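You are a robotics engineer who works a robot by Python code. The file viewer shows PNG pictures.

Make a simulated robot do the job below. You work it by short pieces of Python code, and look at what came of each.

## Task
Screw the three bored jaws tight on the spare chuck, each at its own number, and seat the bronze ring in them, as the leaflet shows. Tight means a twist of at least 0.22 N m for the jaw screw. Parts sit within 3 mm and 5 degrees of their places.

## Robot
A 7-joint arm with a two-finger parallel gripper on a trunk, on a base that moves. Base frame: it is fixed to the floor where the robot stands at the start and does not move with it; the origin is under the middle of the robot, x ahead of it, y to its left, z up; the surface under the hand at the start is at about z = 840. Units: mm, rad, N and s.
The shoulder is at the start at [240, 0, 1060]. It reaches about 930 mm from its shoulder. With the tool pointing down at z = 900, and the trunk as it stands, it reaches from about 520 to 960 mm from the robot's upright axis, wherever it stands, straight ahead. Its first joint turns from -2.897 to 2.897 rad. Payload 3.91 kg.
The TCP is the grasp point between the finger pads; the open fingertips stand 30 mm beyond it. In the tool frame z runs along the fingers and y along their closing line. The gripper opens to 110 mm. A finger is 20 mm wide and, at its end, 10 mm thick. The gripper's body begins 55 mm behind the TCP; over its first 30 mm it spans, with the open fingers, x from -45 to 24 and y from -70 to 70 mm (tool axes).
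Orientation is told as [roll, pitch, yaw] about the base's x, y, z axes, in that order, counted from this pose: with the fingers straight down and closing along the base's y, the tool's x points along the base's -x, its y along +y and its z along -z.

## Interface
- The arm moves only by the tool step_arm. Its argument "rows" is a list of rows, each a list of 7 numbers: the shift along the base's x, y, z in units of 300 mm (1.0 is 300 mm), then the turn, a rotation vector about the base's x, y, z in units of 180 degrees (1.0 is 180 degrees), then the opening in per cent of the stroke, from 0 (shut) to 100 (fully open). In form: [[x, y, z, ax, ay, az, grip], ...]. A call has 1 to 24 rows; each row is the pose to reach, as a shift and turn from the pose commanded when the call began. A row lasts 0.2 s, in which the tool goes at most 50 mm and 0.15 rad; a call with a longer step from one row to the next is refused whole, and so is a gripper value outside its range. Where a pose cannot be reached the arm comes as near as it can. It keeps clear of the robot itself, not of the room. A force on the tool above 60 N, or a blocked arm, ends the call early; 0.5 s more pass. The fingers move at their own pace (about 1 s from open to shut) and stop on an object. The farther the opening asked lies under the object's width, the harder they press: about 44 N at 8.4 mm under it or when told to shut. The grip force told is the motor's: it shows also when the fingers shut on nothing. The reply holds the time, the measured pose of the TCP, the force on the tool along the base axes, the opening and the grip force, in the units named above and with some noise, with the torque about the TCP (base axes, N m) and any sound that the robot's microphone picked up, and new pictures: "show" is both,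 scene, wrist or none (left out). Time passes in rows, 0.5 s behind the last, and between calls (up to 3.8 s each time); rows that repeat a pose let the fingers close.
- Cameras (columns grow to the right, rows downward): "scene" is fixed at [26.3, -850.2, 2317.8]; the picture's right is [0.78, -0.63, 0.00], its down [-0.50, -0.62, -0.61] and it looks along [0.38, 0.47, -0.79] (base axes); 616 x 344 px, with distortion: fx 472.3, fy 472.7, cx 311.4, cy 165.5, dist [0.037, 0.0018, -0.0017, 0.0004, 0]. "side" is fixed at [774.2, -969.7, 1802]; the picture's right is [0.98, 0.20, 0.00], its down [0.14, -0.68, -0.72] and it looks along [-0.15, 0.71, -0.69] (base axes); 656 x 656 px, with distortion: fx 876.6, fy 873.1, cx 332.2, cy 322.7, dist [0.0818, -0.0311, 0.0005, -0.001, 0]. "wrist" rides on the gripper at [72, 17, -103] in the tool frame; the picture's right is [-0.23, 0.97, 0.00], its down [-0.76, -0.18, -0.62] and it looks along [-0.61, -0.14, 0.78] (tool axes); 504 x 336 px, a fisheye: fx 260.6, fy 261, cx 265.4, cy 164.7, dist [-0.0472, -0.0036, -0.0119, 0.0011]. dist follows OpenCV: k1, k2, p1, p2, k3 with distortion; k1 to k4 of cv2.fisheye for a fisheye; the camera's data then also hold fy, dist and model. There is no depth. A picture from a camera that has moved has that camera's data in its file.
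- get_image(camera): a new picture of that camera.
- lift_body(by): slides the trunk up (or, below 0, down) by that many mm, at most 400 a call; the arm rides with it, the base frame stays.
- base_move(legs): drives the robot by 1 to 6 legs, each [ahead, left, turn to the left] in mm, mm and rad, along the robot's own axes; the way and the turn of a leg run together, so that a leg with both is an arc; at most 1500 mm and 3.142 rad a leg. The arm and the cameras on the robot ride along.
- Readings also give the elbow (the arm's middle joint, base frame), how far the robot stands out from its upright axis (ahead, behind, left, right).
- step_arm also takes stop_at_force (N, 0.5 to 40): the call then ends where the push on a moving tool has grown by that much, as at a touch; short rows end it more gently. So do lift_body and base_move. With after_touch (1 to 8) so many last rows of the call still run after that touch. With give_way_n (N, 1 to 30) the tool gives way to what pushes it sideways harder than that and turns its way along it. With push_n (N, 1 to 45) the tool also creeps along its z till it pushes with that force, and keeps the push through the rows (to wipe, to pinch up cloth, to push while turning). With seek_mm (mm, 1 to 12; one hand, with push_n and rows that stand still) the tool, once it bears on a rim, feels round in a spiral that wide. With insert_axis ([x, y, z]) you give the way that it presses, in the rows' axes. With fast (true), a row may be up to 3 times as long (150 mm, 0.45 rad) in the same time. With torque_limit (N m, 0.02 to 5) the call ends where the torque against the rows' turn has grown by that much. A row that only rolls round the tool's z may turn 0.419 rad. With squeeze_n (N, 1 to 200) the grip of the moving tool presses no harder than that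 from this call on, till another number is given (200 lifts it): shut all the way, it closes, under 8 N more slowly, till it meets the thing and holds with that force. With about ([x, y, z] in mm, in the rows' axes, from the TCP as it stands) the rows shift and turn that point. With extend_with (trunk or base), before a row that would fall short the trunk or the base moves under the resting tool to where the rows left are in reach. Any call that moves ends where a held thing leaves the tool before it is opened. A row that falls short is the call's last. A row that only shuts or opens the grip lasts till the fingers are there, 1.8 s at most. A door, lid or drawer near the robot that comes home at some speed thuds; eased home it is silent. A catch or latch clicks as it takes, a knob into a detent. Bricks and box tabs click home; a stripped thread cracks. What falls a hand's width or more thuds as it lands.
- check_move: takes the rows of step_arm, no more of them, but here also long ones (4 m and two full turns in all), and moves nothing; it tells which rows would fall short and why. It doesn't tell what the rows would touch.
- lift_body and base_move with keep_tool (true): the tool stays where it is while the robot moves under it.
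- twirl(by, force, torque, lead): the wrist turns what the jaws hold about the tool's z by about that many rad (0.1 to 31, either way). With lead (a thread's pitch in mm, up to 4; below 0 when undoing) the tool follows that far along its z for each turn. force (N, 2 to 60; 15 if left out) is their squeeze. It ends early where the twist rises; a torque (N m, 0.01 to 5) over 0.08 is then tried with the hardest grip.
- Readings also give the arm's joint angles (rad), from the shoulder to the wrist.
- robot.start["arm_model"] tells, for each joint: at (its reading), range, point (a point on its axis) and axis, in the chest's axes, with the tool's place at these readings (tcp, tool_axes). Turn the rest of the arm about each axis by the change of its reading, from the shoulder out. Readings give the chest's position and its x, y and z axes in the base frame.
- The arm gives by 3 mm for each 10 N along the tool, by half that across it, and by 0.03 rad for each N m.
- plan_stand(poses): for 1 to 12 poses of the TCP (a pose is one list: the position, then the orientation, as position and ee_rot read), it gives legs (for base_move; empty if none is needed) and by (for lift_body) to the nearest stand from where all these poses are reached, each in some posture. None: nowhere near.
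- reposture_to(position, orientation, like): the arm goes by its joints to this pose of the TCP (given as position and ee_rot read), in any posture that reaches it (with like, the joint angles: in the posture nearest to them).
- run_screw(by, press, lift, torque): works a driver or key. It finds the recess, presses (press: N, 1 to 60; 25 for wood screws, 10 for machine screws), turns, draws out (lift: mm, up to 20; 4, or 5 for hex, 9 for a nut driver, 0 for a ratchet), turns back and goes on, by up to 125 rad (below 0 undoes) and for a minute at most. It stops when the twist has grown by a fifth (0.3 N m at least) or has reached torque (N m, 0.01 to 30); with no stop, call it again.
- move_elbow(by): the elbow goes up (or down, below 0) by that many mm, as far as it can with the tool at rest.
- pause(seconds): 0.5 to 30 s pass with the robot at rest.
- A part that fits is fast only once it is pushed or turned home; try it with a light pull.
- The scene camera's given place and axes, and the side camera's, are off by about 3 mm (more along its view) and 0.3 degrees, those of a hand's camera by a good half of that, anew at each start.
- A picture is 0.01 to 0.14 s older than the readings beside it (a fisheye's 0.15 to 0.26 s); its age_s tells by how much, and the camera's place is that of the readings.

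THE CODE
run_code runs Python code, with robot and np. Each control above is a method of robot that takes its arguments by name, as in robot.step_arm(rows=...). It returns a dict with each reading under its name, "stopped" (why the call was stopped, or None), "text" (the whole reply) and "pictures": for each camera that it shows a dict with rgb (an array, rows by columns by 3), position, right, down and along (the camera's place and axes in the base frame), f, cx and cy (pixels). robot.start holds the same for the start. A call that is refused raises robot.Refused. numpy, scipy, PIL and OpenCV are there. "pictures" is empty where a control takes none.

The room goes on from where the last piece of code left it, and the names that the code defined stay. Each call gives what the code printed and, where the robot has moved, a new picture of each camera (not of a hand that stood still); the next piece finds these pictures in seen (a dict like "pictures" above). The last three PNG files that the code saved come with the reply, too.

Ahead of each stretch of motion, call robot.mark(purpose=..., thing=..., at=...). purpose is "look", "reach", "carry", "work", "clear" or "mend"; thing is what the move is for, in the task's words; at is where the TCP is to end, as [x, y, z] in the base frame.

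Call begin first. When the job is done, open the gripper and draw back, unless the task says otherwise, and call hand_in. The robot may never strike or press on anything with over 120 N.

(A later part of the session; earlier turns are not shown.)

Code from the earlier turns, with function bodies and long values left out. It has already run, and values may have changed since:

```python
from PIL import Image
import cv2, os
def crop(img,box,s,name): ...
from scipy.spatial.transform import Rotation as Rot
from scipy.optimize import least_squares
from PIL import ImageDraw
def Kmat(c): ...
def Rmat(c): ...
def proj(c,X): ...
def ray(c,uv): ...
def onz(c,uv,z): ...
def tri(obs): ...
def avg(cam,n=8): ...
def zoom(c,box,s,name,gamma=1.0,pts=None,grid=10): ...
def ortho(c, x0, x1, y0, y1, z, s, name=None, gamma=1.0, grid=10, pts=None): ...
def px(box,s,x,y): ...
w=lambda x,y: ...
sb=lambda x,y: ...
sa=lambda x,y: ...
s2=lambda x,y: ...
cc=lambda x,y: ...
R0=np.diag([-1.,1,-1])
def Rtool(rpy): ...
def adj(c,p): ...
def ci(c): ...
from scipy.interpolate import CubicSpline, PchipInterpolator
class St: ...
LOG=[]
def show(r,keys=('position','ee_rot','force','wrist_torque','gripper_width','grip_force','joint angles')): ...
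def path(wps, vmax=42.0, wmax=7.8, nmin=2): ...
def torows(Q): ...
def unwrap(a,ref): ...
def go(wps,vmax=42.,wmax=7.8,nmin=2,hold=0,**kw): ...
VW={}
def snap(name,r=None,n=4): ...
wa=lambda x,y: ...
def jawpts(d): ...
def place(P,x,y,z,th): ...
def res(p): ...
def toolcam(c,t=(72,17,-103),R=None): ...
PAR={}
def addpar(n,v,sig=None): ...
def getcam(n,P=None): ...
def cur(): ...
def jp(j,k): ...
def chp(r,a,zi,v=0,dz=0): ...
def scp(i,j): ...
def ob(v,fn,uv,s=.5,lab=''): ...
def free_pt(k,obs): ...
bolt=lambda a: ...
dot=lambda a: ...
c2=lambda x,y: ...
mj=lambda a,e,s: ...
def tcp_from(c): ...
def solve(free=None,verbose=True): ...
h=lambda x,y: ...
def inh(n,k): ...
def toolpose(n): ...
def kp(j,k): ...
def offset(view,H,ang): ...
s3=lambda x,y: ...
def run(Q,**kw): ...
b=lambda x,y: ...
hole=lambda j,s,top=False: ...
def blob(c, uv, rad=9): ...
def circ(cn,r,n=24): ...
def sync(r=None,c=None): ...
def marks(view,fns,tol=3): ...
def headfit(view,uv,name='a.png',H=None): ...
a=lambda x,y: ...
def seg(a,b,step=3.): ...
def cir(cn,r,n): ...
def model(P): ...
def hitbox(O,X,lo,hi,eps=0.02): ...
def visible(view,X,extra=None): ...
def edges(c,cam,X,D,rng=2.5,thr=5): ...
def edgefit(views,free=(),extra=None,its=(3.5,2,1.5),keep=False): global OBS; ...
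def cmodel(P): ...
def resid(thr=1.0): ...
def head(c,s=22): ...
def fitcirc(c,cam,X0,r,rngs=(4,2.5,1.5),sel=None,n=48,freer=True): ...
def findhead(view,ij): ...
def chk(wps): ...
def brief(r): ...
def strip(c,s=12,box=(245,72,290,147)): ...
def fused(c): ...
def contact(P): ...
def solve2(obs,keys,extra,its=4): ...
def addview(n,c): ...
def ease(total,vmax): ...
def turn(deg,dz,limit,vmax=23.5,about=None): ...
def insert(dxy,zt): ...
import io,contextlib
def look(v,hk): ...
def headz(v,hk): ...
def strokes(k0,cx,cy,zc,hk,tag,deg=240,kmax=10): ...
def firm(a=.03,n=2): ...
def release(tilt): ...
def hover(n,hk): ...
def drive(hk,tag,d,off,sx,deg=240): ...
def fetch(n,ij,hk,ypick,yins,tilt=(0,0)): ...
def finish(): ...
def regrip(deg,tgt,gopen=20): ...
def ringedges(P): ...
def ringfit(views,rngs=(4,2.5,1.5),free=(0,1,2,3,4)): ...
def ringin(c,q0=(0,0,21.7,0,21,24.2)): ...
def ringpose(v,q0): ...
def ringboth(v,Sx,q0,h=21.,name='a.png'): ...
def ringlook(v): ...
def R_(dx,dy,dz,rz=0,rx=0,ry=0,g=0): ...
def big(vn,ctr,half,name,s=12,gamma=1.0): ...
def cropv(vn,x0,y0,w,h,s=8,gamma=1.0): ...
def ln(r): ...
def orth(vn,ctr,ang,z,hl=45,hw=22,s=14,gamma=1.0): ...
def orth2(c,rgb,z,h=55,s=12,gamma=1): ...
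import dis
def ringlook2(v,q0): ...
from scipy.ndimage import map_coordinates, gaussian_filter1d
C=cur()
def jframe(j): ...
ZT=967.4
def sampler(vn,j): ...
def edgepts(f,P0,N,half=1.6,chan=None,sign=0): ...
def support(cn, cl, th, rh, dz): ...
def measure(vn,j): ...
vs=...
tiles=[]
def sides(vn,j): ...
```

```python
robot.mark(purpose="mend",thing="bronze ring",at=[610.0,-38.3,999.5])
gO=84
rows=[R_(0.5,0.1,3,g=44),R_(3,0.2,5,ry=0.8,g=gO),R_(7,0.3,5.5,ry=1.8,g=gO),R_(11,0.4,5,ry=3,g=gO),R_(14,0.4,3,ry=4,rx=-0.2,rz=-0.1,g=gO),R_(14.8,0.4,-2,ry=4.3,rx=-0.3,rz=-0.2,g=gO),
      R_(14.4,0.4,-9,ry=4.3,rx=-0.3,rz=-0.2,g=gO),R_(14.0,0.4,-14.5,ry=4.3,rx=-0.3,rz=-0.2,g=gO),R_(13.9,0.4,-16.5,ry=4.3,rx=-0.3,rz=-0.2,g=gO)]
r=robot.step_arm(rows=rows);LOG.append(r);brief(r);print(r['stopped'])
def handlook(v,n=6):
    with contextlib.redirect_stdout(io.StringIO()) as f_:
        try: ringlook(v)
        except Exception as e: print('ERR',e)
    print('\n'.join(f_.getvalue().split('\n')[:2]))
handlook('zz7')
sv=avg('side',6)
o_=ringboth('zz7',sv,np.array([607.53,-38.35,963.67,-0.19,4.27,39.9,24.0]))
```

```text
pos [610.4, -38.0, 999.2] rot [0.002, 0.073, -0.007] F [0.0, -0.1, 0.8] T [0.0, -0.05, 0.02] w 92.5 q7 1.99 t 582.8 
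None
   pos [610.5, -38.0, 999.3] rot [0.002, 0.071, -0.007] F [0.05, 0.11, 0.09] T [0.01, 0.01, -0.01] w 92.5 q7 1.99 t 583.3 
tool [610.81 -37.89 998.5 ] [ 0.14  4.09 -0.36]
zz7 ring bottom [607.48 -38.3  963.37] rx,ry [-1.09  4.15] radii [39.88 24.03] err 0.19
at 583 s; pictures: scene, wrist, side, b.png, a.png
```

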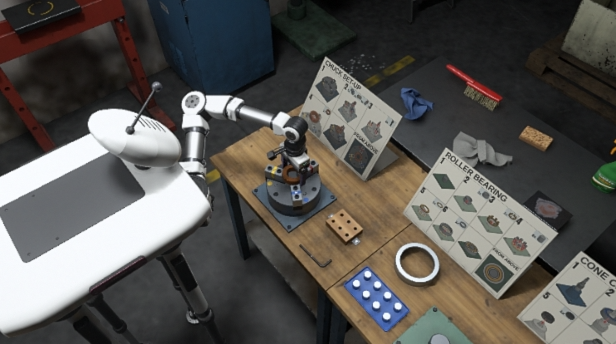

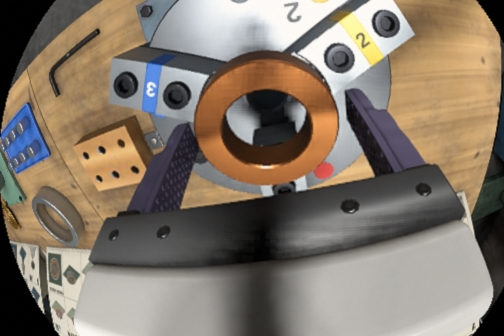

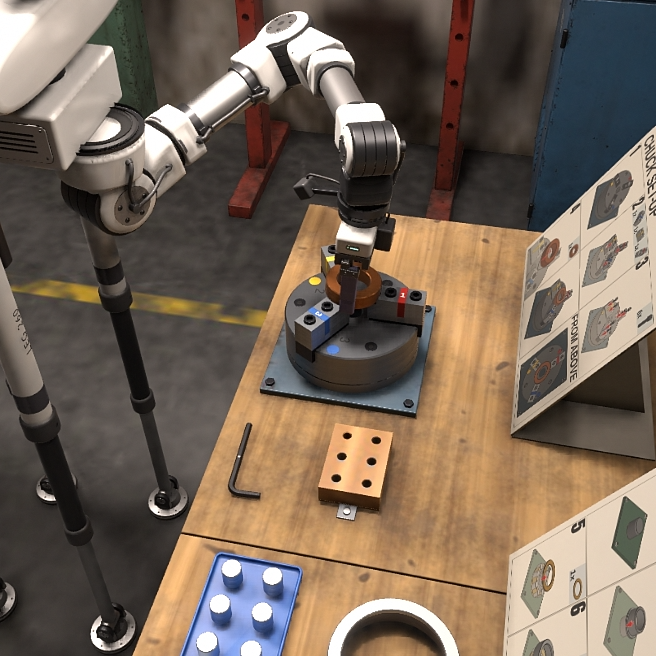

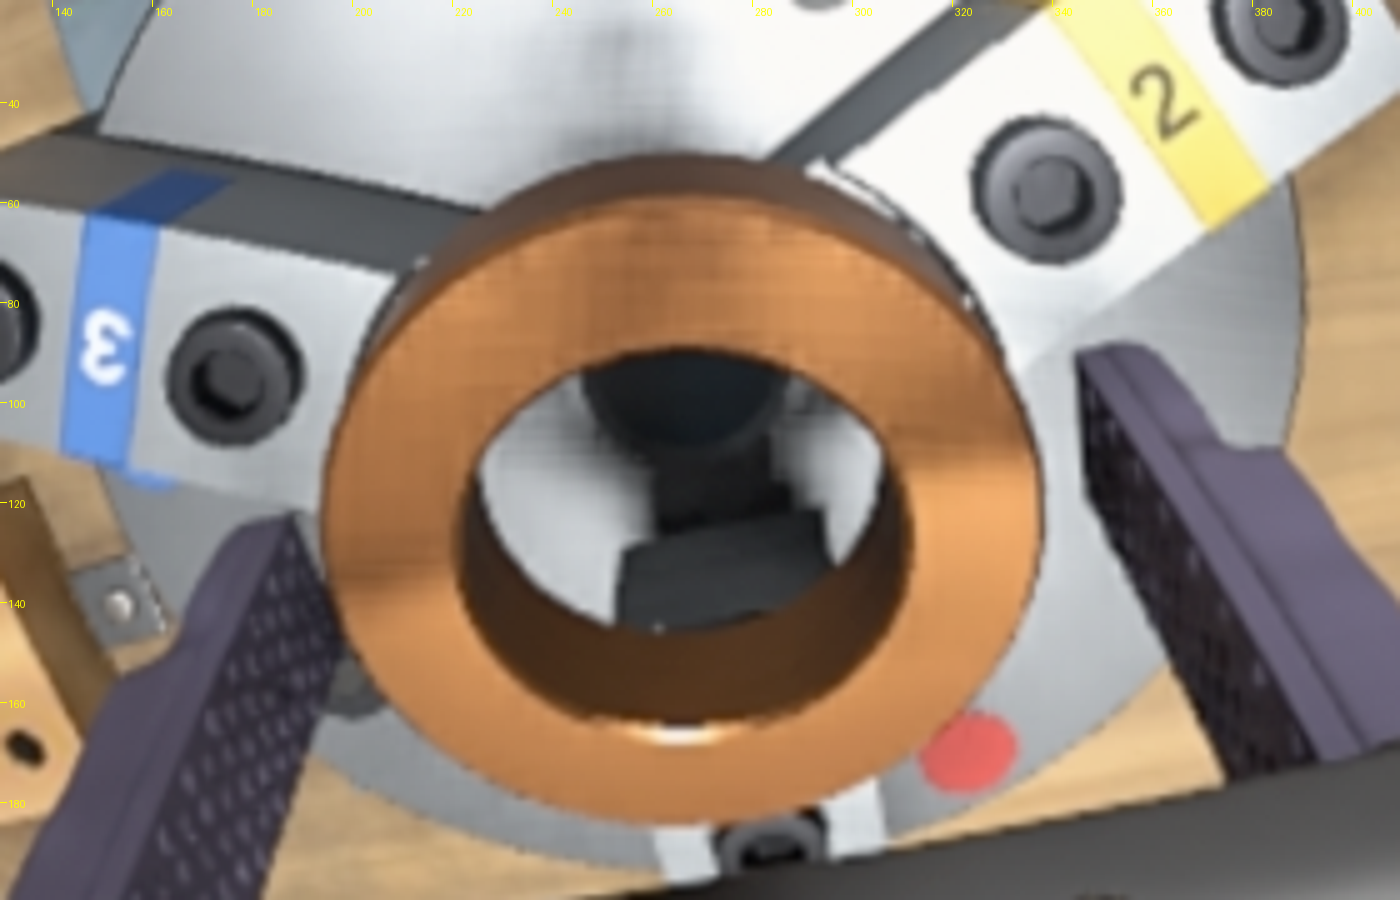

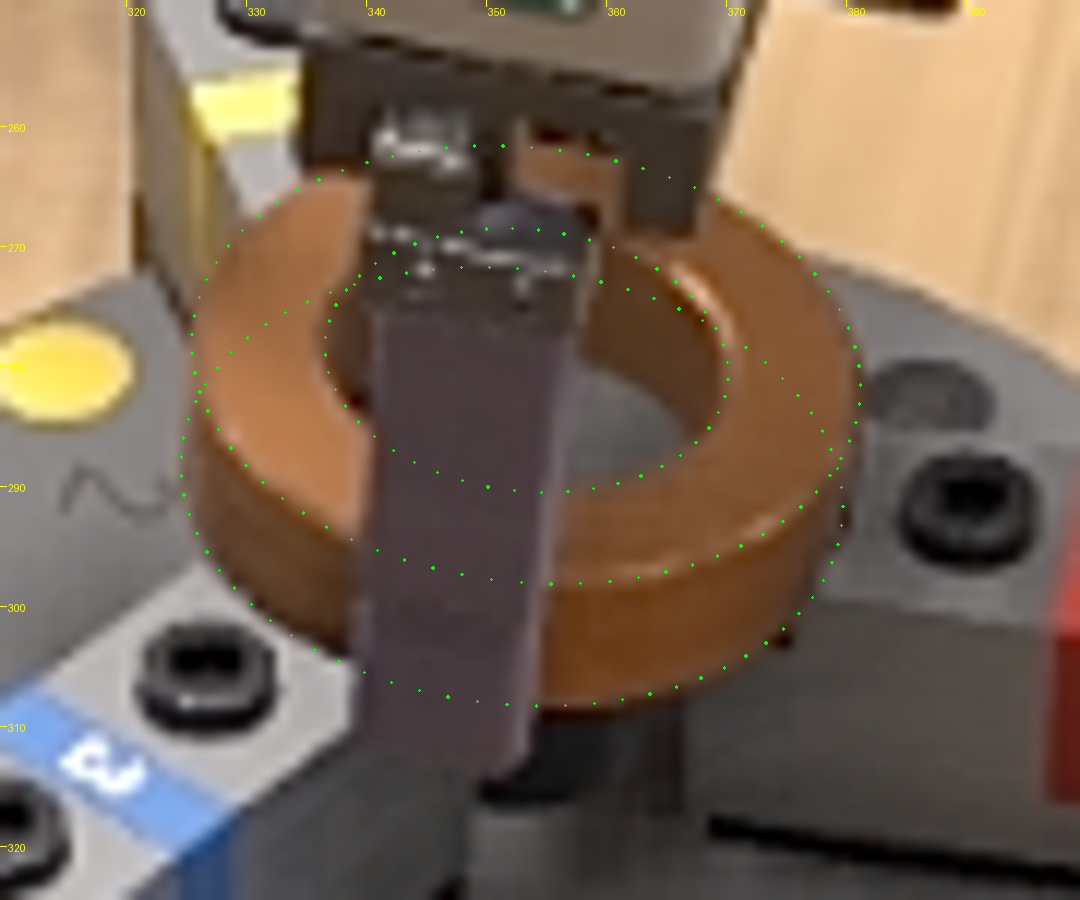

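```python
robot.mark(purpose="mend",thing="bronze ring",at=[610.5,-38.2,1019])
rows=[R_(-0.6,-0.3,0,g=gO),R_(-0.6,-0.3,0,g=0)]+[R_(-0.6+0.03*z,-0.3,z,g=0) for z in (1.5,3.5,5.5,7.5,9.5,11.5,14,17,20)]
r=robot.step_arm(rows=rows,stop_at_force=38);LOG.append(r);brief(r);print(r['stopped']);print([l for l in r['text'].split('\n') if 'sound' in l or 'heard' in l])
```

```text
pos [610.1, -37.9, 1019.5] rot [0.004, 0.073, -0.007] F [-0.5, -0.1, -7.0] T [0.0, -0.05, 0.02] w 79.6 q7 1.993 t 586.2 
None
[]
at 586 s; pictures: scene, wrist, side
```

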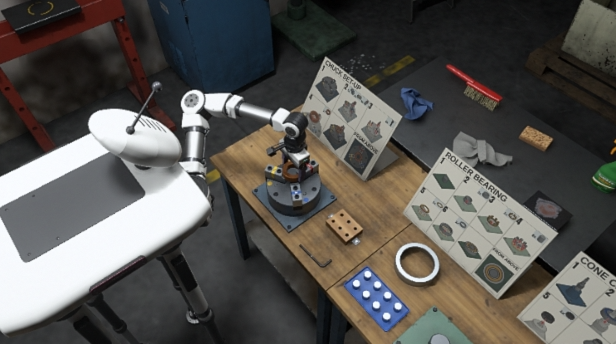

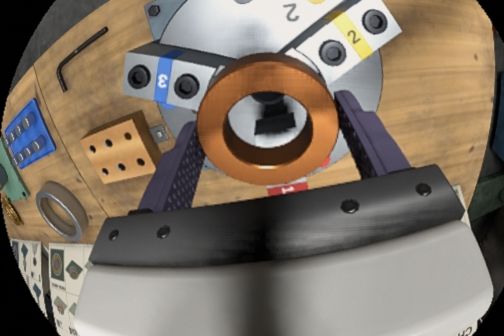

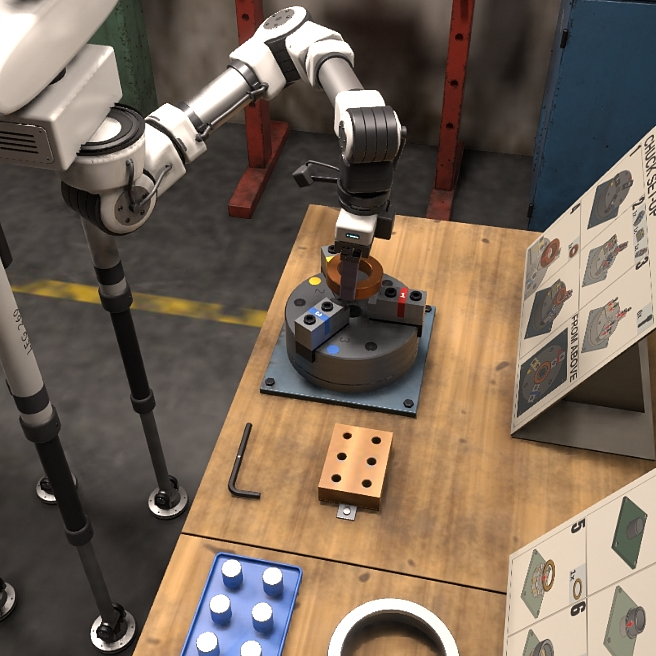

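```python
handlook('zz8')
tp_,tR_=toolpose('zz8')[:2] if isinstance(toolpose('zz8'),tuple) else (None,None)
sv=avg('side',6)
o_=ringboth('zz8',sv,np.array([607.9,-38.2,tp_[2]-35.2,-0.19,4.2,39.9,24.0]))
print(tp_, o_[:3]-tp_)
```

```text
pos [610.1, -37.9, 1019.2] rot [0.004, 0.073, -0.007] F [-0.04, -0.21, -6.4] T [0.01, -0.01, 0.02] w 79.6 q7 1.993 t 586.7 
tool [ 610.42  -38.4  1018.91] [ 0.24  4.06 -0.35]
zz8 ring bottom [608.88 -38.26 982.14] rx,ry [-0.07  4.21] radii [39.94 24.07] err 0.17
[ 610.41779783  -38.40326824 1018.91019226] [ -1.53732365   0.13851019 -36.76981857]
at 587 s; pictures: scene, wrist, side, b.png, a.png
```

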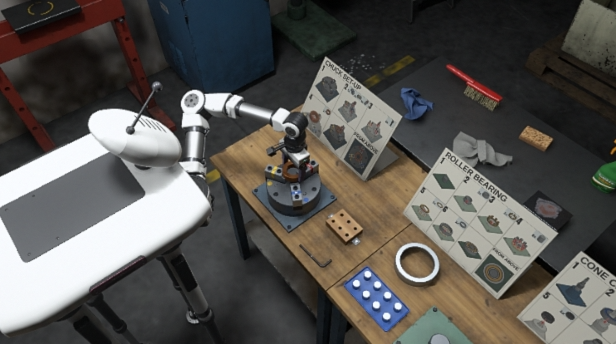

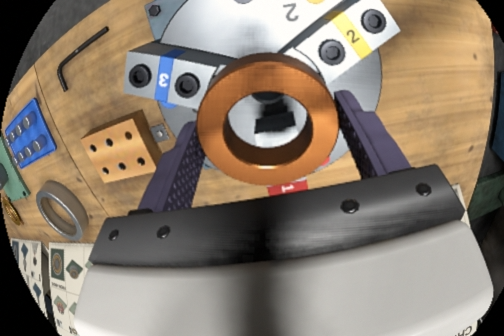

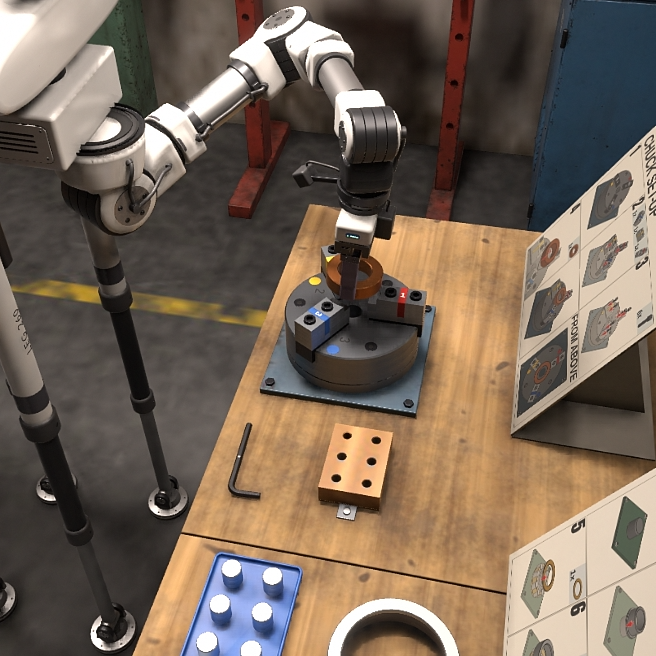

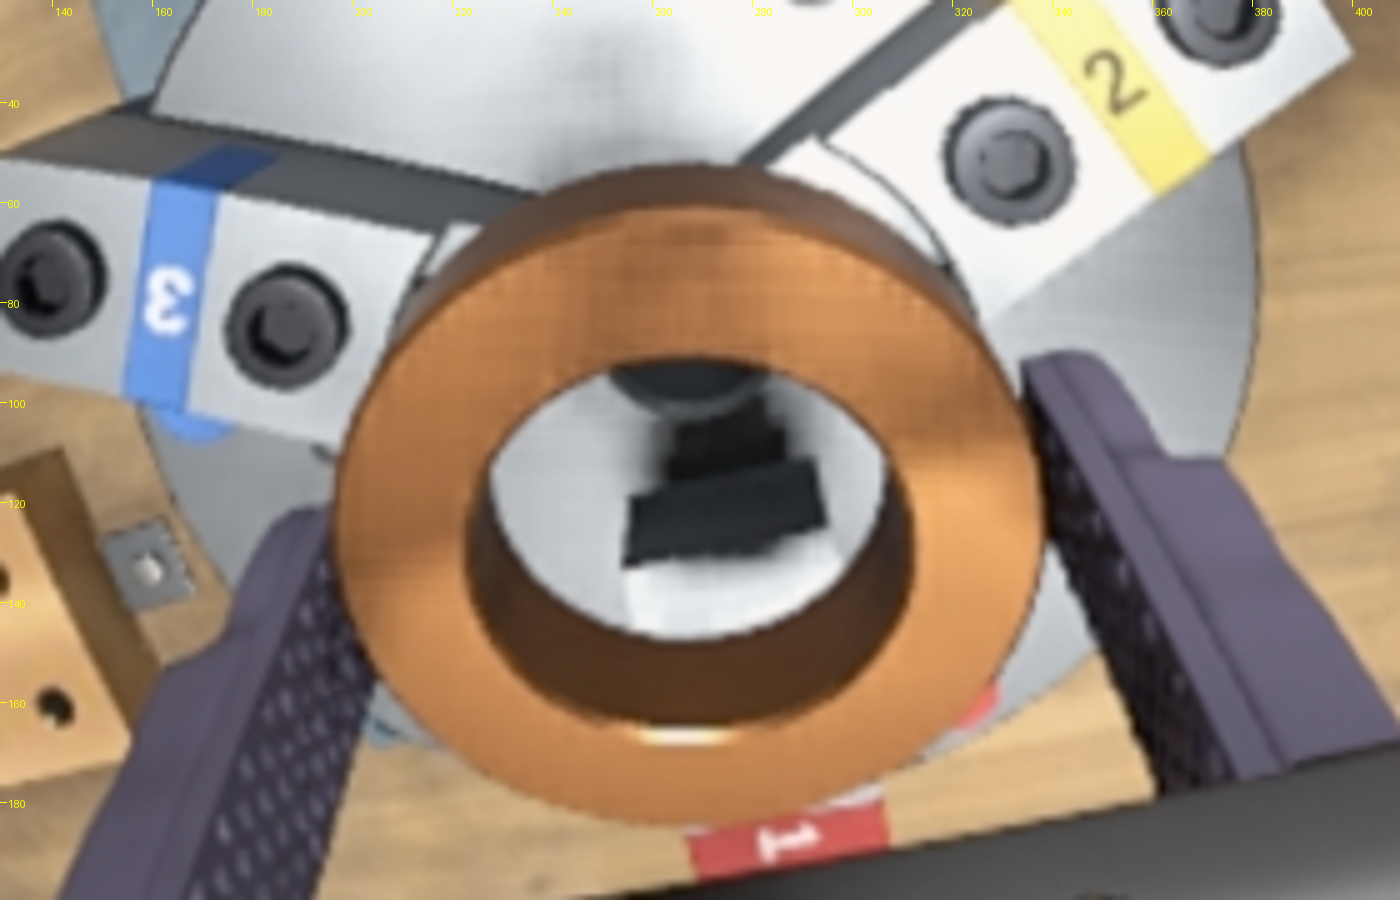

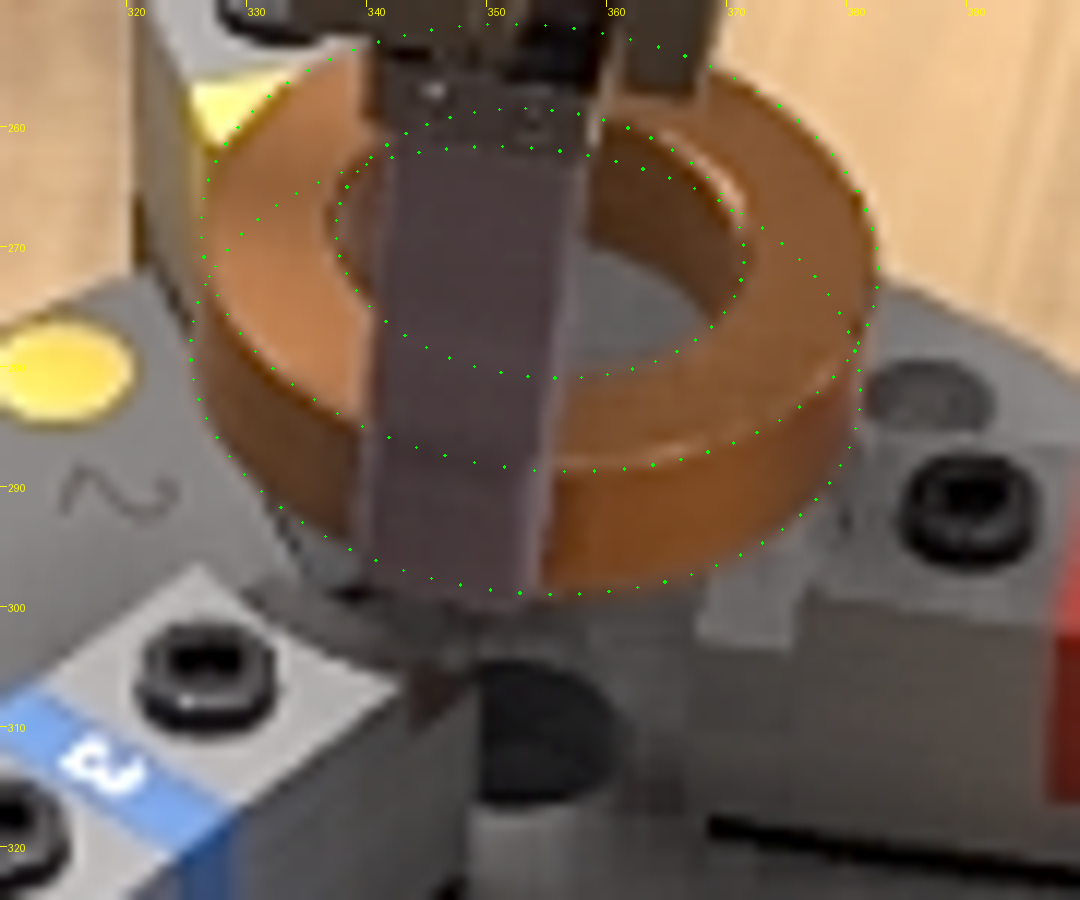

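```python
def flow(wps,vmax=40,wmax=7.8,nmin=3):
    """wps: rows of [dx,dy,dz,rx,ry,rz,g] (mm, deg, %) from the present pose; eased path through them"""
    W=np.array(wps,float)
    W=np.vstack([np.r_[np.zeros(6),W[0,6]],W])
    d=np.maximum(np.linalg.norm(np.diff(W[:,:3],axis=0),axis=1)/vmax,np.linalg.norm(np.diff(W[:,3:6],axis=0),axis=1)/wmax)+1e-6
    s=np.r_[0,np.cumsum(d)];f=PchipInterpolator(s,W[:,:6],axis=0)
    for n in range(nmin,60):
        v=np.minimum(1,np.minimum(np.arange(n)+1,n-np.arange(n))/2.6);t=np.cumsum(v)/v.sum()*s[-1]
        Q=f(t);D=np.diff(np.vstack([np.zeros(6),Q]),axis=0)
        if np.linalg.norm(D[:,:3],axis=1).max()<=vmax*1.1 and np.linalg.norm(D[:,3:],axis=1).max()<=min(8.4,wmax*1.05):break
    G=[W[min(len(W)-1,np.searchsorted(s,x-1e-9)),6] for x in t]
    return [[q[0]/300,q[1]/300,q[2]/300,q[3]/180,q[4]/180,q[5]/180,float(g)] for q,g in zip(Q,G)]
def do(rows,**kw):
    r=robot.step_arm(rows=[[float(x) for x in row] for row in rows],**kw);LOG.append(r);brief(r)
    if r['stopped']:print('STOP',r['stopped'])
    for l in r['text'].split('\n'):
        if any(k in l for k in ('sound','heard','thud','click','crack','short')):print('  !!',l)
    return r
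robot.mark(purpose="mend",thing="bronze ring",at=[787,168.8,874.6])
p0_=np.array([610.4,-38.4,1018.9]);rot=np.array([-0.24,-4.15,0.35])
wp=[(650,8,1021,0.3),(715,85,1000,0.7),(768,146,940,1),(786,167,895,1),(787,168.8,880,1)]
rows=flow([np.r_[np.array(w[:3])-p0_,rot*w[3],0] for w in wp]);print(len(rows))
r=do(rows)
r=do([R_(0,0,-1.5*i) for i in range(1,7)],stop_at_force=5)
```

```text
10
   pos [786.9, 169.5, 881.3] rot [-0.003, 0.001, 0.001] F [0.1, -0.2, -5.0] T [0.08, 0.03, -0.01] w 79.6 q7 2.684 t 589.8 
   pos [786.7, 168.7, 876.9] rot [-0.001, 0.001, 0.001] F [-0.2, -1.6, -3.9] T [0.06, -0.03, 0.02] w 79.6 q7 2.684 t 591.5 stopped in row 6: the force on the tool changed by as much as was asked; the commanded pose now lies on the row's line, as far along as the tool got
STOP stopped in row 6: the force on the tool changed by as much as was asked; the commanded pose now lies on the row's line, as far along as the tool got
at 592 s; pictures: scene, wrist, side
```

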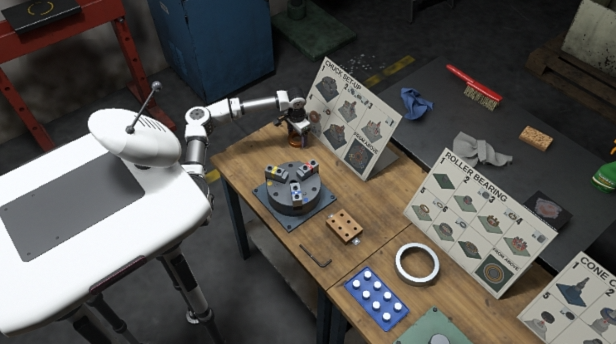

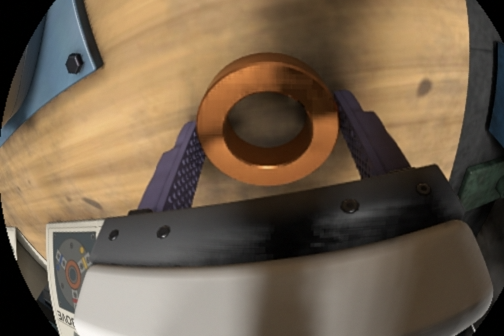

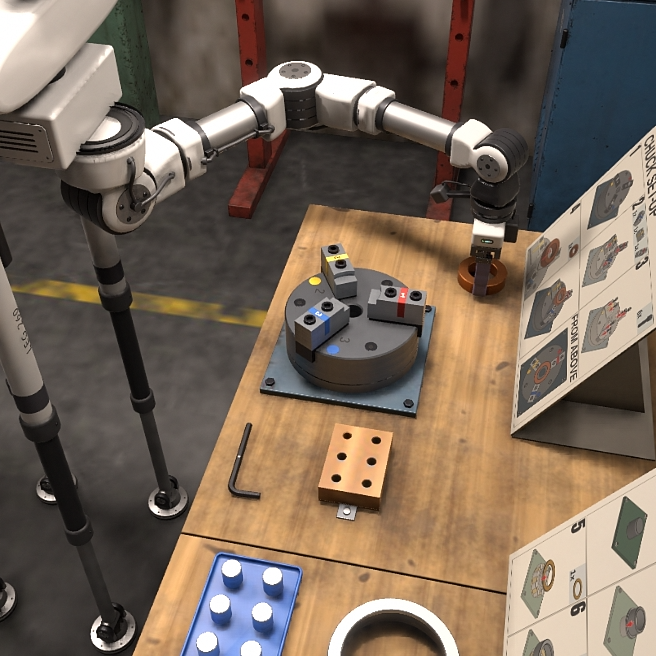

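```python
SB=avg('side',12)
robot.mark(purpose="mend",thing="jaw screw",at=[562.5,40.8,1008])
p0_=np.array([786.7,168.7,876.0])
rows=[R_(0,0,-0.6,g=0),R_(0,0,-0.6,g=84)]
wp=[(786,168.7,900,84),(775,165,940,84),(725,140,1003,25),(645,92,1022,25),(575,49,1018,25),(562.5,40.8,1009,25)]
rows+=flow([np.r_[np.array(w[:3])-p0_,0,0,0,w[3]] for w in wp]);print(len(rows))
r=do(rows)
def hand(v,ringheld=False):
    r=robot.pause(seconds=0.5);LOG.append(r);brief(r)
    with contextlib.redirect_stdout(io.StringIO()):
        snap(v,n=8);sync();addview(v,VW[v]) if False else None
    return r
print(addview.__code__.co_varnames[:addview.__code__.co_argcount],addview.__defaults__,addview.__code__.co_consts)
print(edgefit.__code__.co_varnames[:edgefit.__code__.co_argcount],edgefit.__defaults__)
dis.dis(ringlook)
```

```text
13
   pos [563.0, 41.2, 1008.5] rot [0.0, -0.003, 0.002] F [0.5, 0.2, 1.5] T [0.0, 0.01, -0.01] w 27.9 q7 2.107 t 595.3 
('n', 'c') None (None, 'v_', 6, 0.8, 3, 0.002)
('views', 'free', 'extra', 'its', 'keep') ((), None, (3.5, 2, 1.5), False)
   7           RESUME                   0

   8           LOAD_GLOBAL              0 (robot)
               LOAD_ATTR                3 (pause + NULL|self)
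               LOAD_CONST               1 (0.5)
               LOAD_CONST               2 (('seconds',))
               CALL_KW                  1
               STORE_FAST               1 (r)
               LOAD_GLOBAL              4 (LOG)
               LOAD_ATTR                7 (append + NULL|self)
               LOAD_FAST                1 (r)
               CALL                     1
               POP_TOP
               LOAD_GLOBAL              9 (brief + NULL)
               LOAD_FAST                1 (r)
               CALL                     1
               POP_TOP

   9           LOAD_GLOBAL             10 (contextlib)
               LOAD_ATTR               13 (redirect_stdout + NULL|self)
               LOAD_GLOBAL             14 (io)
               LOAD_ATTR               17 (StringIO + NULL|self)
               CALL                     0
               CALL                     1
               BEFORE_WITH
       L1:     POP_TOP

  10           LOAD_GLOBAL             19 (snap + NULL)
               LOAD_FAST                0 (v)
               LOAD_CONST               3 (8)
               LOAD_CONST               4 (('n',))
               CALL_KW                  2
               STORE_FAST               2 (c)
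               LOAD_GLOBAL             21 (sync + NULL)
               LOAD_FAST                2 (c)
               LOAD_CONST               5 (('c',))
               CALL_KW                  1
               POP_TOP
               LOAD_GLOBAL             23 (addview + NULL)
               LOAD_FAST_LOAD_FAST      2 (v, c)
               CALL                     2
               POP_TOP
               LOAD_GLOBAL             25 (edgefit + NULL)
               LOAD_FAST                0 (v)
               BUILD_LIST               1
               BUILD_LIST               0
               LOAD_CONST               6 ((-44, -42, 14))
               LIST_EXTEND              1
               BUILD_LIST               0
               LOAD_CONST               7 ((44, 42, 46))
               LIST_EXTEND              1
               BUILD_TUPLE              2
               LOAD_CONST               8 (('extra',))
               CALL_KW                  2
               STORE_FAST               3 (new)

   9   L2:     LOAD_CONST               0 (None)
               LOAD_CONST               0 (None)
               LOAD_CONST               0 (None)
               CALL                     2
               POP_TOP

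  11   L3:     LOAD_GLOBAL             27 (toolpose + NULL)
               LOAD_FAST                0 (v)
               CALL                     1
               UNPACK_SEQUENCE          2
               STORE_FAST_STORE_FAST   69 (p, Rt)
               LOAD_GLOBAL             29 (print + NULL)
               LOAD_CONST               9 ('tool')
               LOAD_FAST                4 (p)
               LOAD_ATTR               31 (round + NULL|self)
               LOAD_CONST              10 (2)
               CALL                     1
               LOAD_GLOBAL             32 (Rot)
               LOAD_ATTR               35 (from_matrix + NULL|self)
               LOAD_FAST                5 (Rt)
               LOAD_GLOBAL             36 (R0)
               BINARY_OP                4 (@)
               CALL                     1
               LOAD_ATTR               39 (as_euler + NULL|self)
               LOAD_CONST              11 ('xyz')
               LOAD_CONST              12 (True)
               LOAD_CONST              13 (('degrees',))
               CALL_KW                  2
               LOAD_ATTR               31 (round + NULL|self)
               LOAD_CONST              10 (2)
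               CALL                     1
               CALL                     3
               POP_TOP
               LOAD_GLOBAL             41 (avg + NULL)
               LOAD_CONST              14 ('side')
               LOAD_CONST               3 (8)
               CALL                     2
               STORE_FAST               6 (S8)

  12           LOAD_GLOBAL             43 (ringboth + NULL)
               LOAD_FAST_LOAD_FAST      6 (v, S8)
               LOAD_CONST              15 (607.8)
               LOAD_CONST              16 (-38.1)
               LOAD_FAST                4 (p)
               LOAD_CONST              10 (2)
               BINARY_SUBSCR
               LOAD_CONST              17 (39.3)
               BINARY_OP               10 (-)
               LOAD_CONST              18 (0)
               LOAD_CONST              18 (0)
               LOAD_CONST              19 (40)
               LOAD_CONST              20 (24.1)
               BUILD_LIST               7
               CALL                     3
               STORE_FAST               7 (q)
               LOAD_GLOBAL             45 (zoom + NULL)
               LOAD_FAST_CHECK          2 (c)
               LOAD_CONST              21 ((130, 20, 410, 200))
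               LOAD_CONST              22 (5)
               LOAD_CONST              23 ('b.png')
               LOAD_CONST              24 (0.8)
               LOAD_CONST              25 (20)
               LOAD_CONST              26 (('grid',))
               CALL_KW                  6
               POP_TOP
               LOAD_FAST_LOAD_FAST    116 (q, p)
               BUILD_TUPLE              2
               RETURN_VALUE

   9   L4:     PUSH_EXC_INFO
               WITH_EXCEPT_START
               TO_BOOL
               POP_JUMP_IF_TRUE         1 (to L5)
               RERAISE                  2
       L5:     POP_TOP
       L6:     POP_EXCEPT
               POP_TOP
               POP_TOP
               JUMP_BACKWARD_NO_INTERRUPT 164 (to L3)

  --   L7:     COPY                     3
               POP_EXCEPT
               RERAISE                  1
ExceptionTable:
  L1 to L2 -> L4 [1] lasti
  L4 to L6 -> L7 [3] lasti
at 595 s; pictures: scene, wrist, side
```

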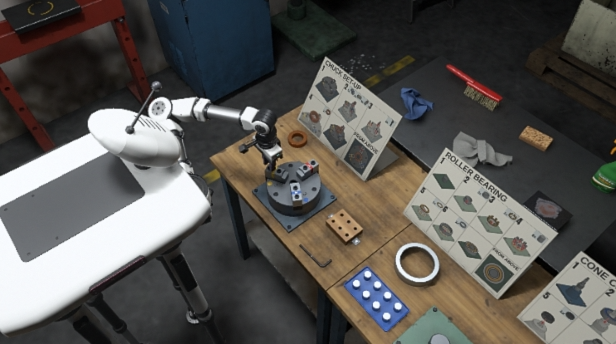

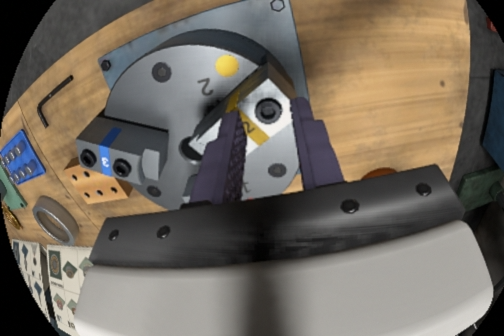

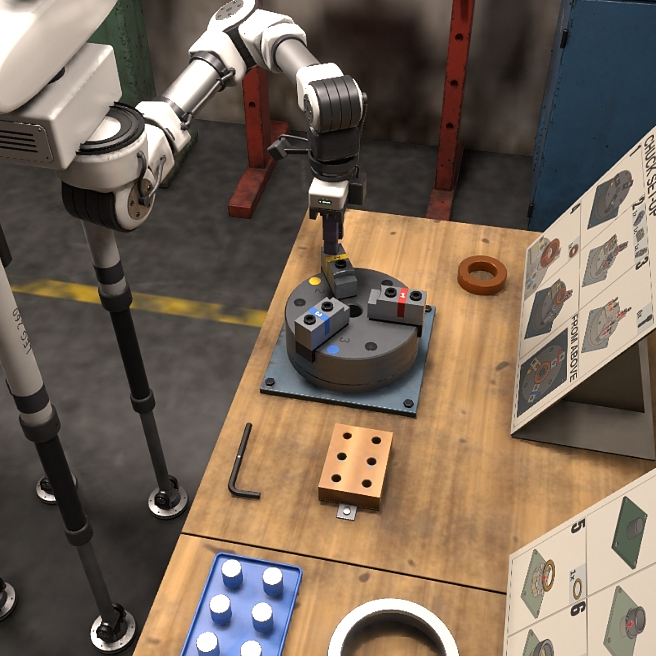

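```python
print(PAR['K2'])
def setK2(val):
    p=PAR['K2']
    p[0][:]=val
K2_TRUE=np.array(cur()['K2']).copy()
def sidesK(vn,j,K):
    global C
    C=cur();C=dict(C);C['K%d'%j]=np.array(K)
    return sides(vn,j)
KN={1:np.array([680.72,-38.28,0.14]),2:np.array([571.59,25.16,119.8]),3:np.array([571.29,-101.43,239.92])}
def hand(v,extra=None,pause=True):
    if pause:
        r=robot.pause(seconds=0.5);LOG.append(r);brief(r)
    with contextlib.redirect_stdout(io.StringIO()):
        c=snap(v,n=8);sync(c=c);addview(v,c);edgefit([v],extra=extra)
    p,Rt=toolpose(v);e=Rot.from_matrix(Rt@R0).as_euler('xyz',degrees=True)
    tip=p+29.2*Rt[:,2]
    print(v,'tool',p.round(2),e.round(2),'tip',tip.round(2))
    for j in (1,2,3): print('   jaw',j,sidesK(v,j,KN[j]))
    return p,e,tip
setK2([571.59,25.2,118.8]);print(cur()['K2'])
p,e,tip=hand('m1')
def jaw2pic(v,name='a.png'):
    global C
    C=cur();k=KN[2];im=Image.fromarray(orth(v,k[:2],np.radians(k[2]),ZT,hl=52,hw=24,s=12,gamma=0.7));d=ImageDraw.Draw(im)
    for w0 in (-16.17,16.17):
        for u0 in np.arange(-34,33,2.): d.ellipse([(52+u0)*12-1,(24-w0)*12-1,(52+u0)*12+1,(24-w0)*12+1],fill=(0,255,0))
    for u0 in (-5.03,5.03,32.1):
        for w0 in np.arange(-16,17,2.): d.ellipse([(52+u0)*12-1,(24-w0)*12-1,(52+u0)*12+1,(24-w0)*12+1],fill=(0,255,0))
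    im.save(name)
jaw2pic('m1')
```

```text
[array([571.5944752 ,  25.16462556, 119.80371435]), array([571.3,  25.3, 119.9]), array([3., 3., 3.])]
[571.59  25.2  118.8 ]
   pos [563.0, 41.1, 1008.7] rot [-0.002, -0.003, 0.002] F [-0.11, -0.11, -0.06] T [-0.03, 0.04, 0.0] w 27.9 q7 2.107 t 595.8 
m1 tool [ 562.91   41.17 1008.31] [ 0.01 -0.08  0.13] tip [562.95  41.18 979.11]
   jaw 1 [nan, nan, nan, nan, nan, nan]
   jaw 2 [-1.04, -0.02, 0.06, -0.98, -0.09, 0.13]
   jaw 3 [-0.22, -0.09, 0.29, 0.03, 0.0, 0.18]
at 596 s; pictures: scene, wrist, side, a.png
```

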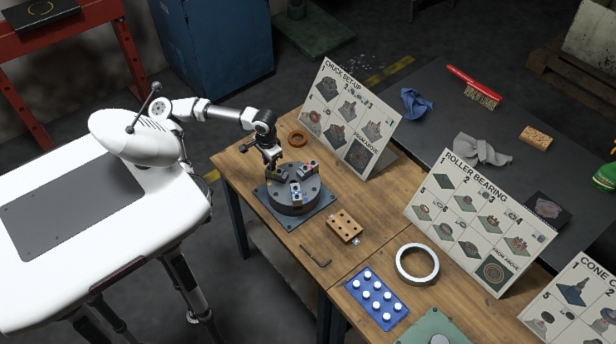

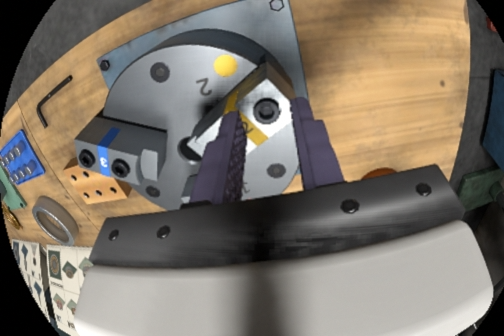

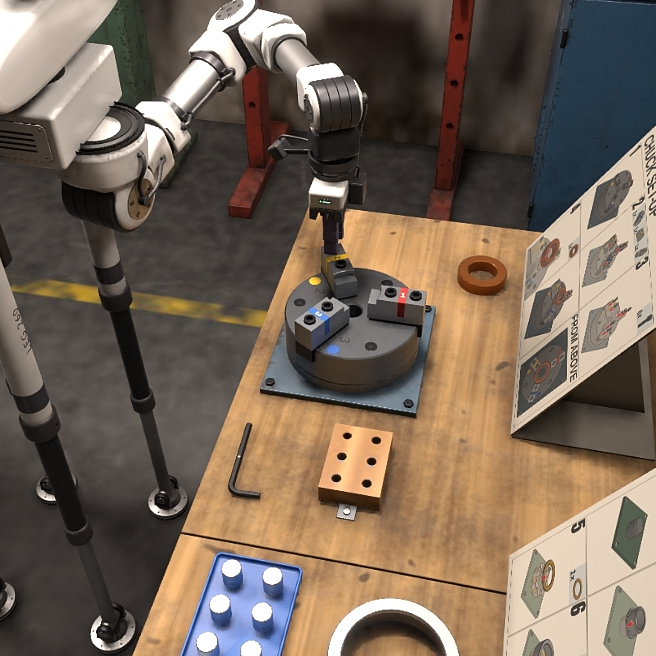

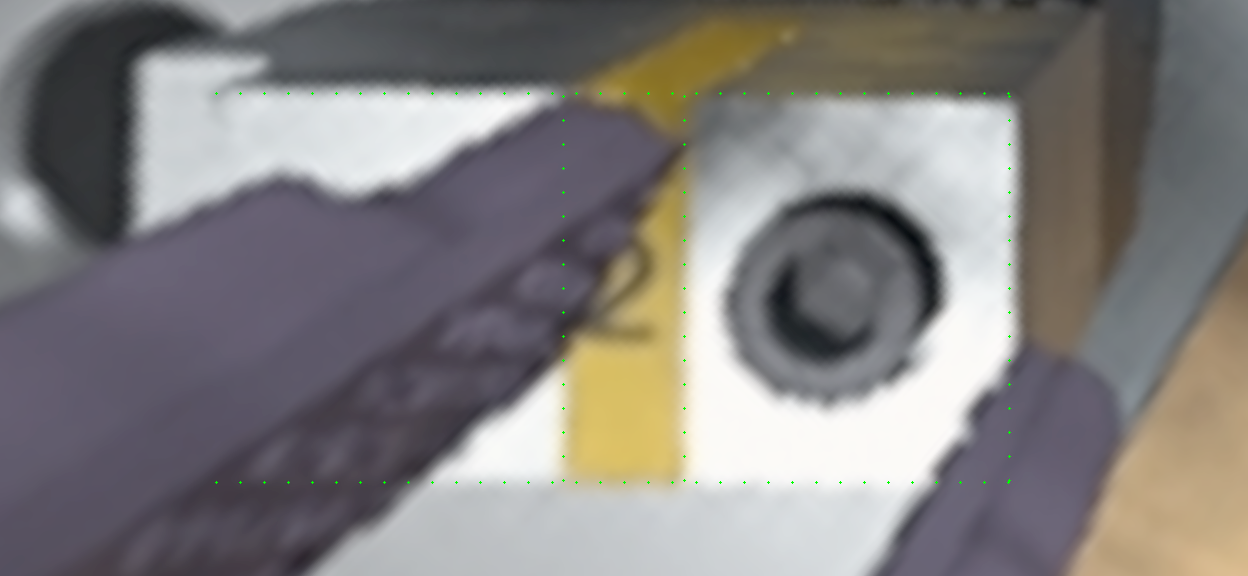

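```python
robot.mark(purpose="mend",thing="jaw screw",at=[562.6,40.7,998.1])
dx,dy,dz=562.6-p[0],40.7-p[1],998.1-p[2]
rows=[R_(dx,dy,dz*f,g=25) for f in (0.35,0.75,0.95,1,1)]+[R_(dx,dy,dz,g=0)]+[R_(dx,dy,dz+0.1*a/45,rz=a,g=0) for a in (0,3,7,12,20,30,39,45)]
r=do(rows)
p,e,tip=hand('m2');jaw2pic('m2')
```

```text
pos [562.2, 39.8, 998.1] rot [0.0, 0.0, 0.789] F [0.1, -0.6, -1.0] T [0.04, 0.01, -0.08] w 13.7 q7 1.367 t 599.8 
   pos [562.2, 39.8, 998.1] rot [0.0, 0.0, 0.789] F [-0.62, -0.27, -0.42] T [0.0, -0.02, -0.05] w 13.7 q7 1.367 t 600.3 
m2 tool [561.64  40.11 998.78] [ 0.14 -0.04 45.24] tip [561.61  40.17 969.58]
   jaw 1 [0.09, 0.11, 0.15, -0.54, -0.06, 0.1]
   jaw 2 [-0.99, 0.01, 0.11, -0.6, 0.09, 0.13]
   jaw 3 [-0.19, -0.06, 0.04, 0.13, 0.09, 0.03]
at 600 s; pictures: scene, wrist, side, a.png
```

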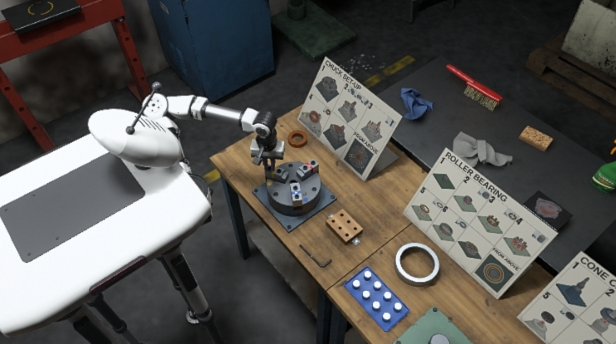

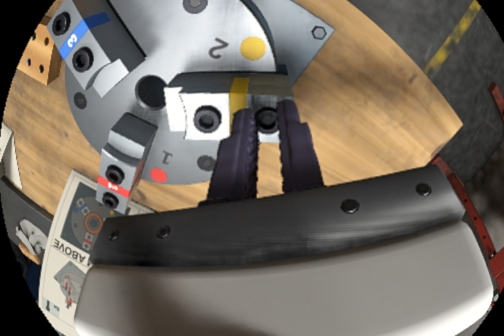

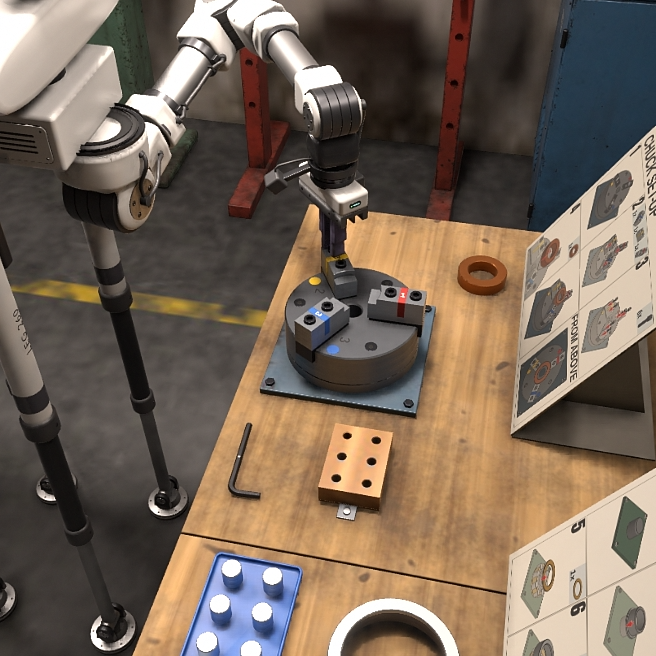

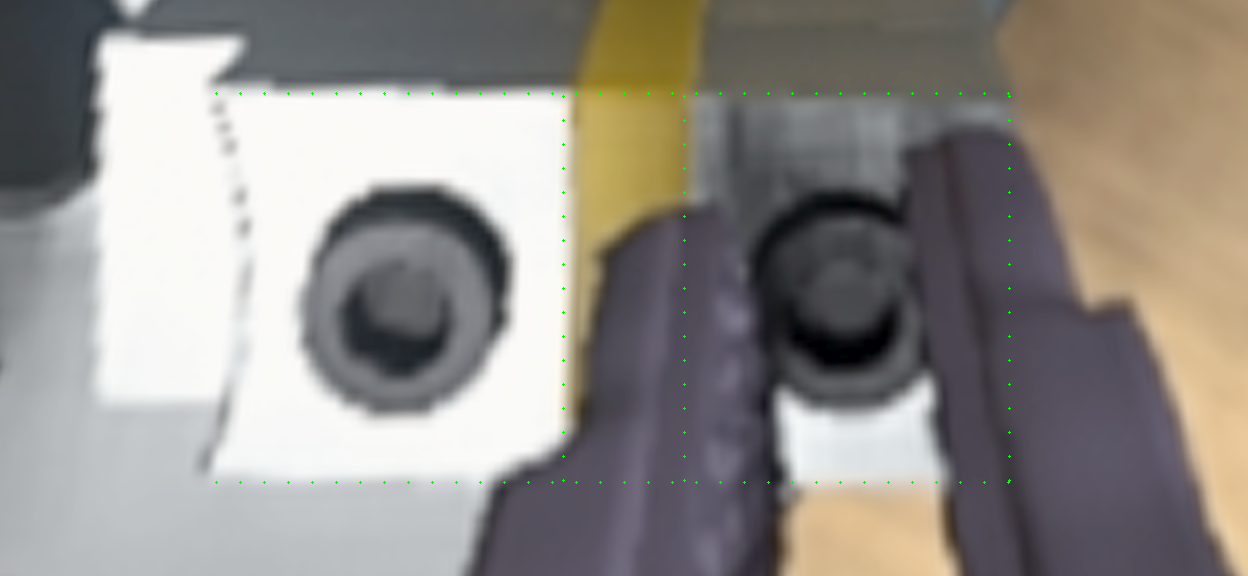

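```python
robot.mark(purpose="mend",thing="jaw screw",at=[580.3,9.4,998.1])
d=np.array([580.3,9.4,998.3])-np.array([561.9,40.2,998.5])
rows=[R_(0,0,0,g=25)]
for f,z in ((0,3.5),(0.12,7.5),(0.5,9),(0.88,8.5),(1,6),(1,2.5),(1,0.5),(1,0)): rows.append(R_(d[0]*f,d[1]*f,z+d[2]*f,g=25))
r=do(rows)
p,e,tip=hand('m3');jaw2pic('m3')
```

```text
pos [580.5, 9.6, 999.6] rot [0.0, 0.0, 0.789] F [-0.3, 1.2, -1.4] T [0.0, 0.0, 0.03] w 27.9 q7 1.276 t 603.4 
   pos [580.4, 9.6, 999.6] rot [0.0, 0.0, 0.789] F [-0.1, -0.04, -0.32] T [0.0, -0.02, 0.0] w 27.9 q7 1.276 t 603.9 
m3 tool [579.98   9.41 998.79] [ 0.07  0.04 45.24] tip [579.94   9.42 969.59]
   jaw 1 [0.05, -0.15, 0.07, -0.41, -0.08, 0.06]
   jaw 2 [-0.66, 0.03, 0.11, -0.51, 0.24, 0.19]
   jaw 3 [0.17, 0.06, 0.03, nan, nan, nan]
at 604 s; pictures: scene, wrist, side, a.png
```

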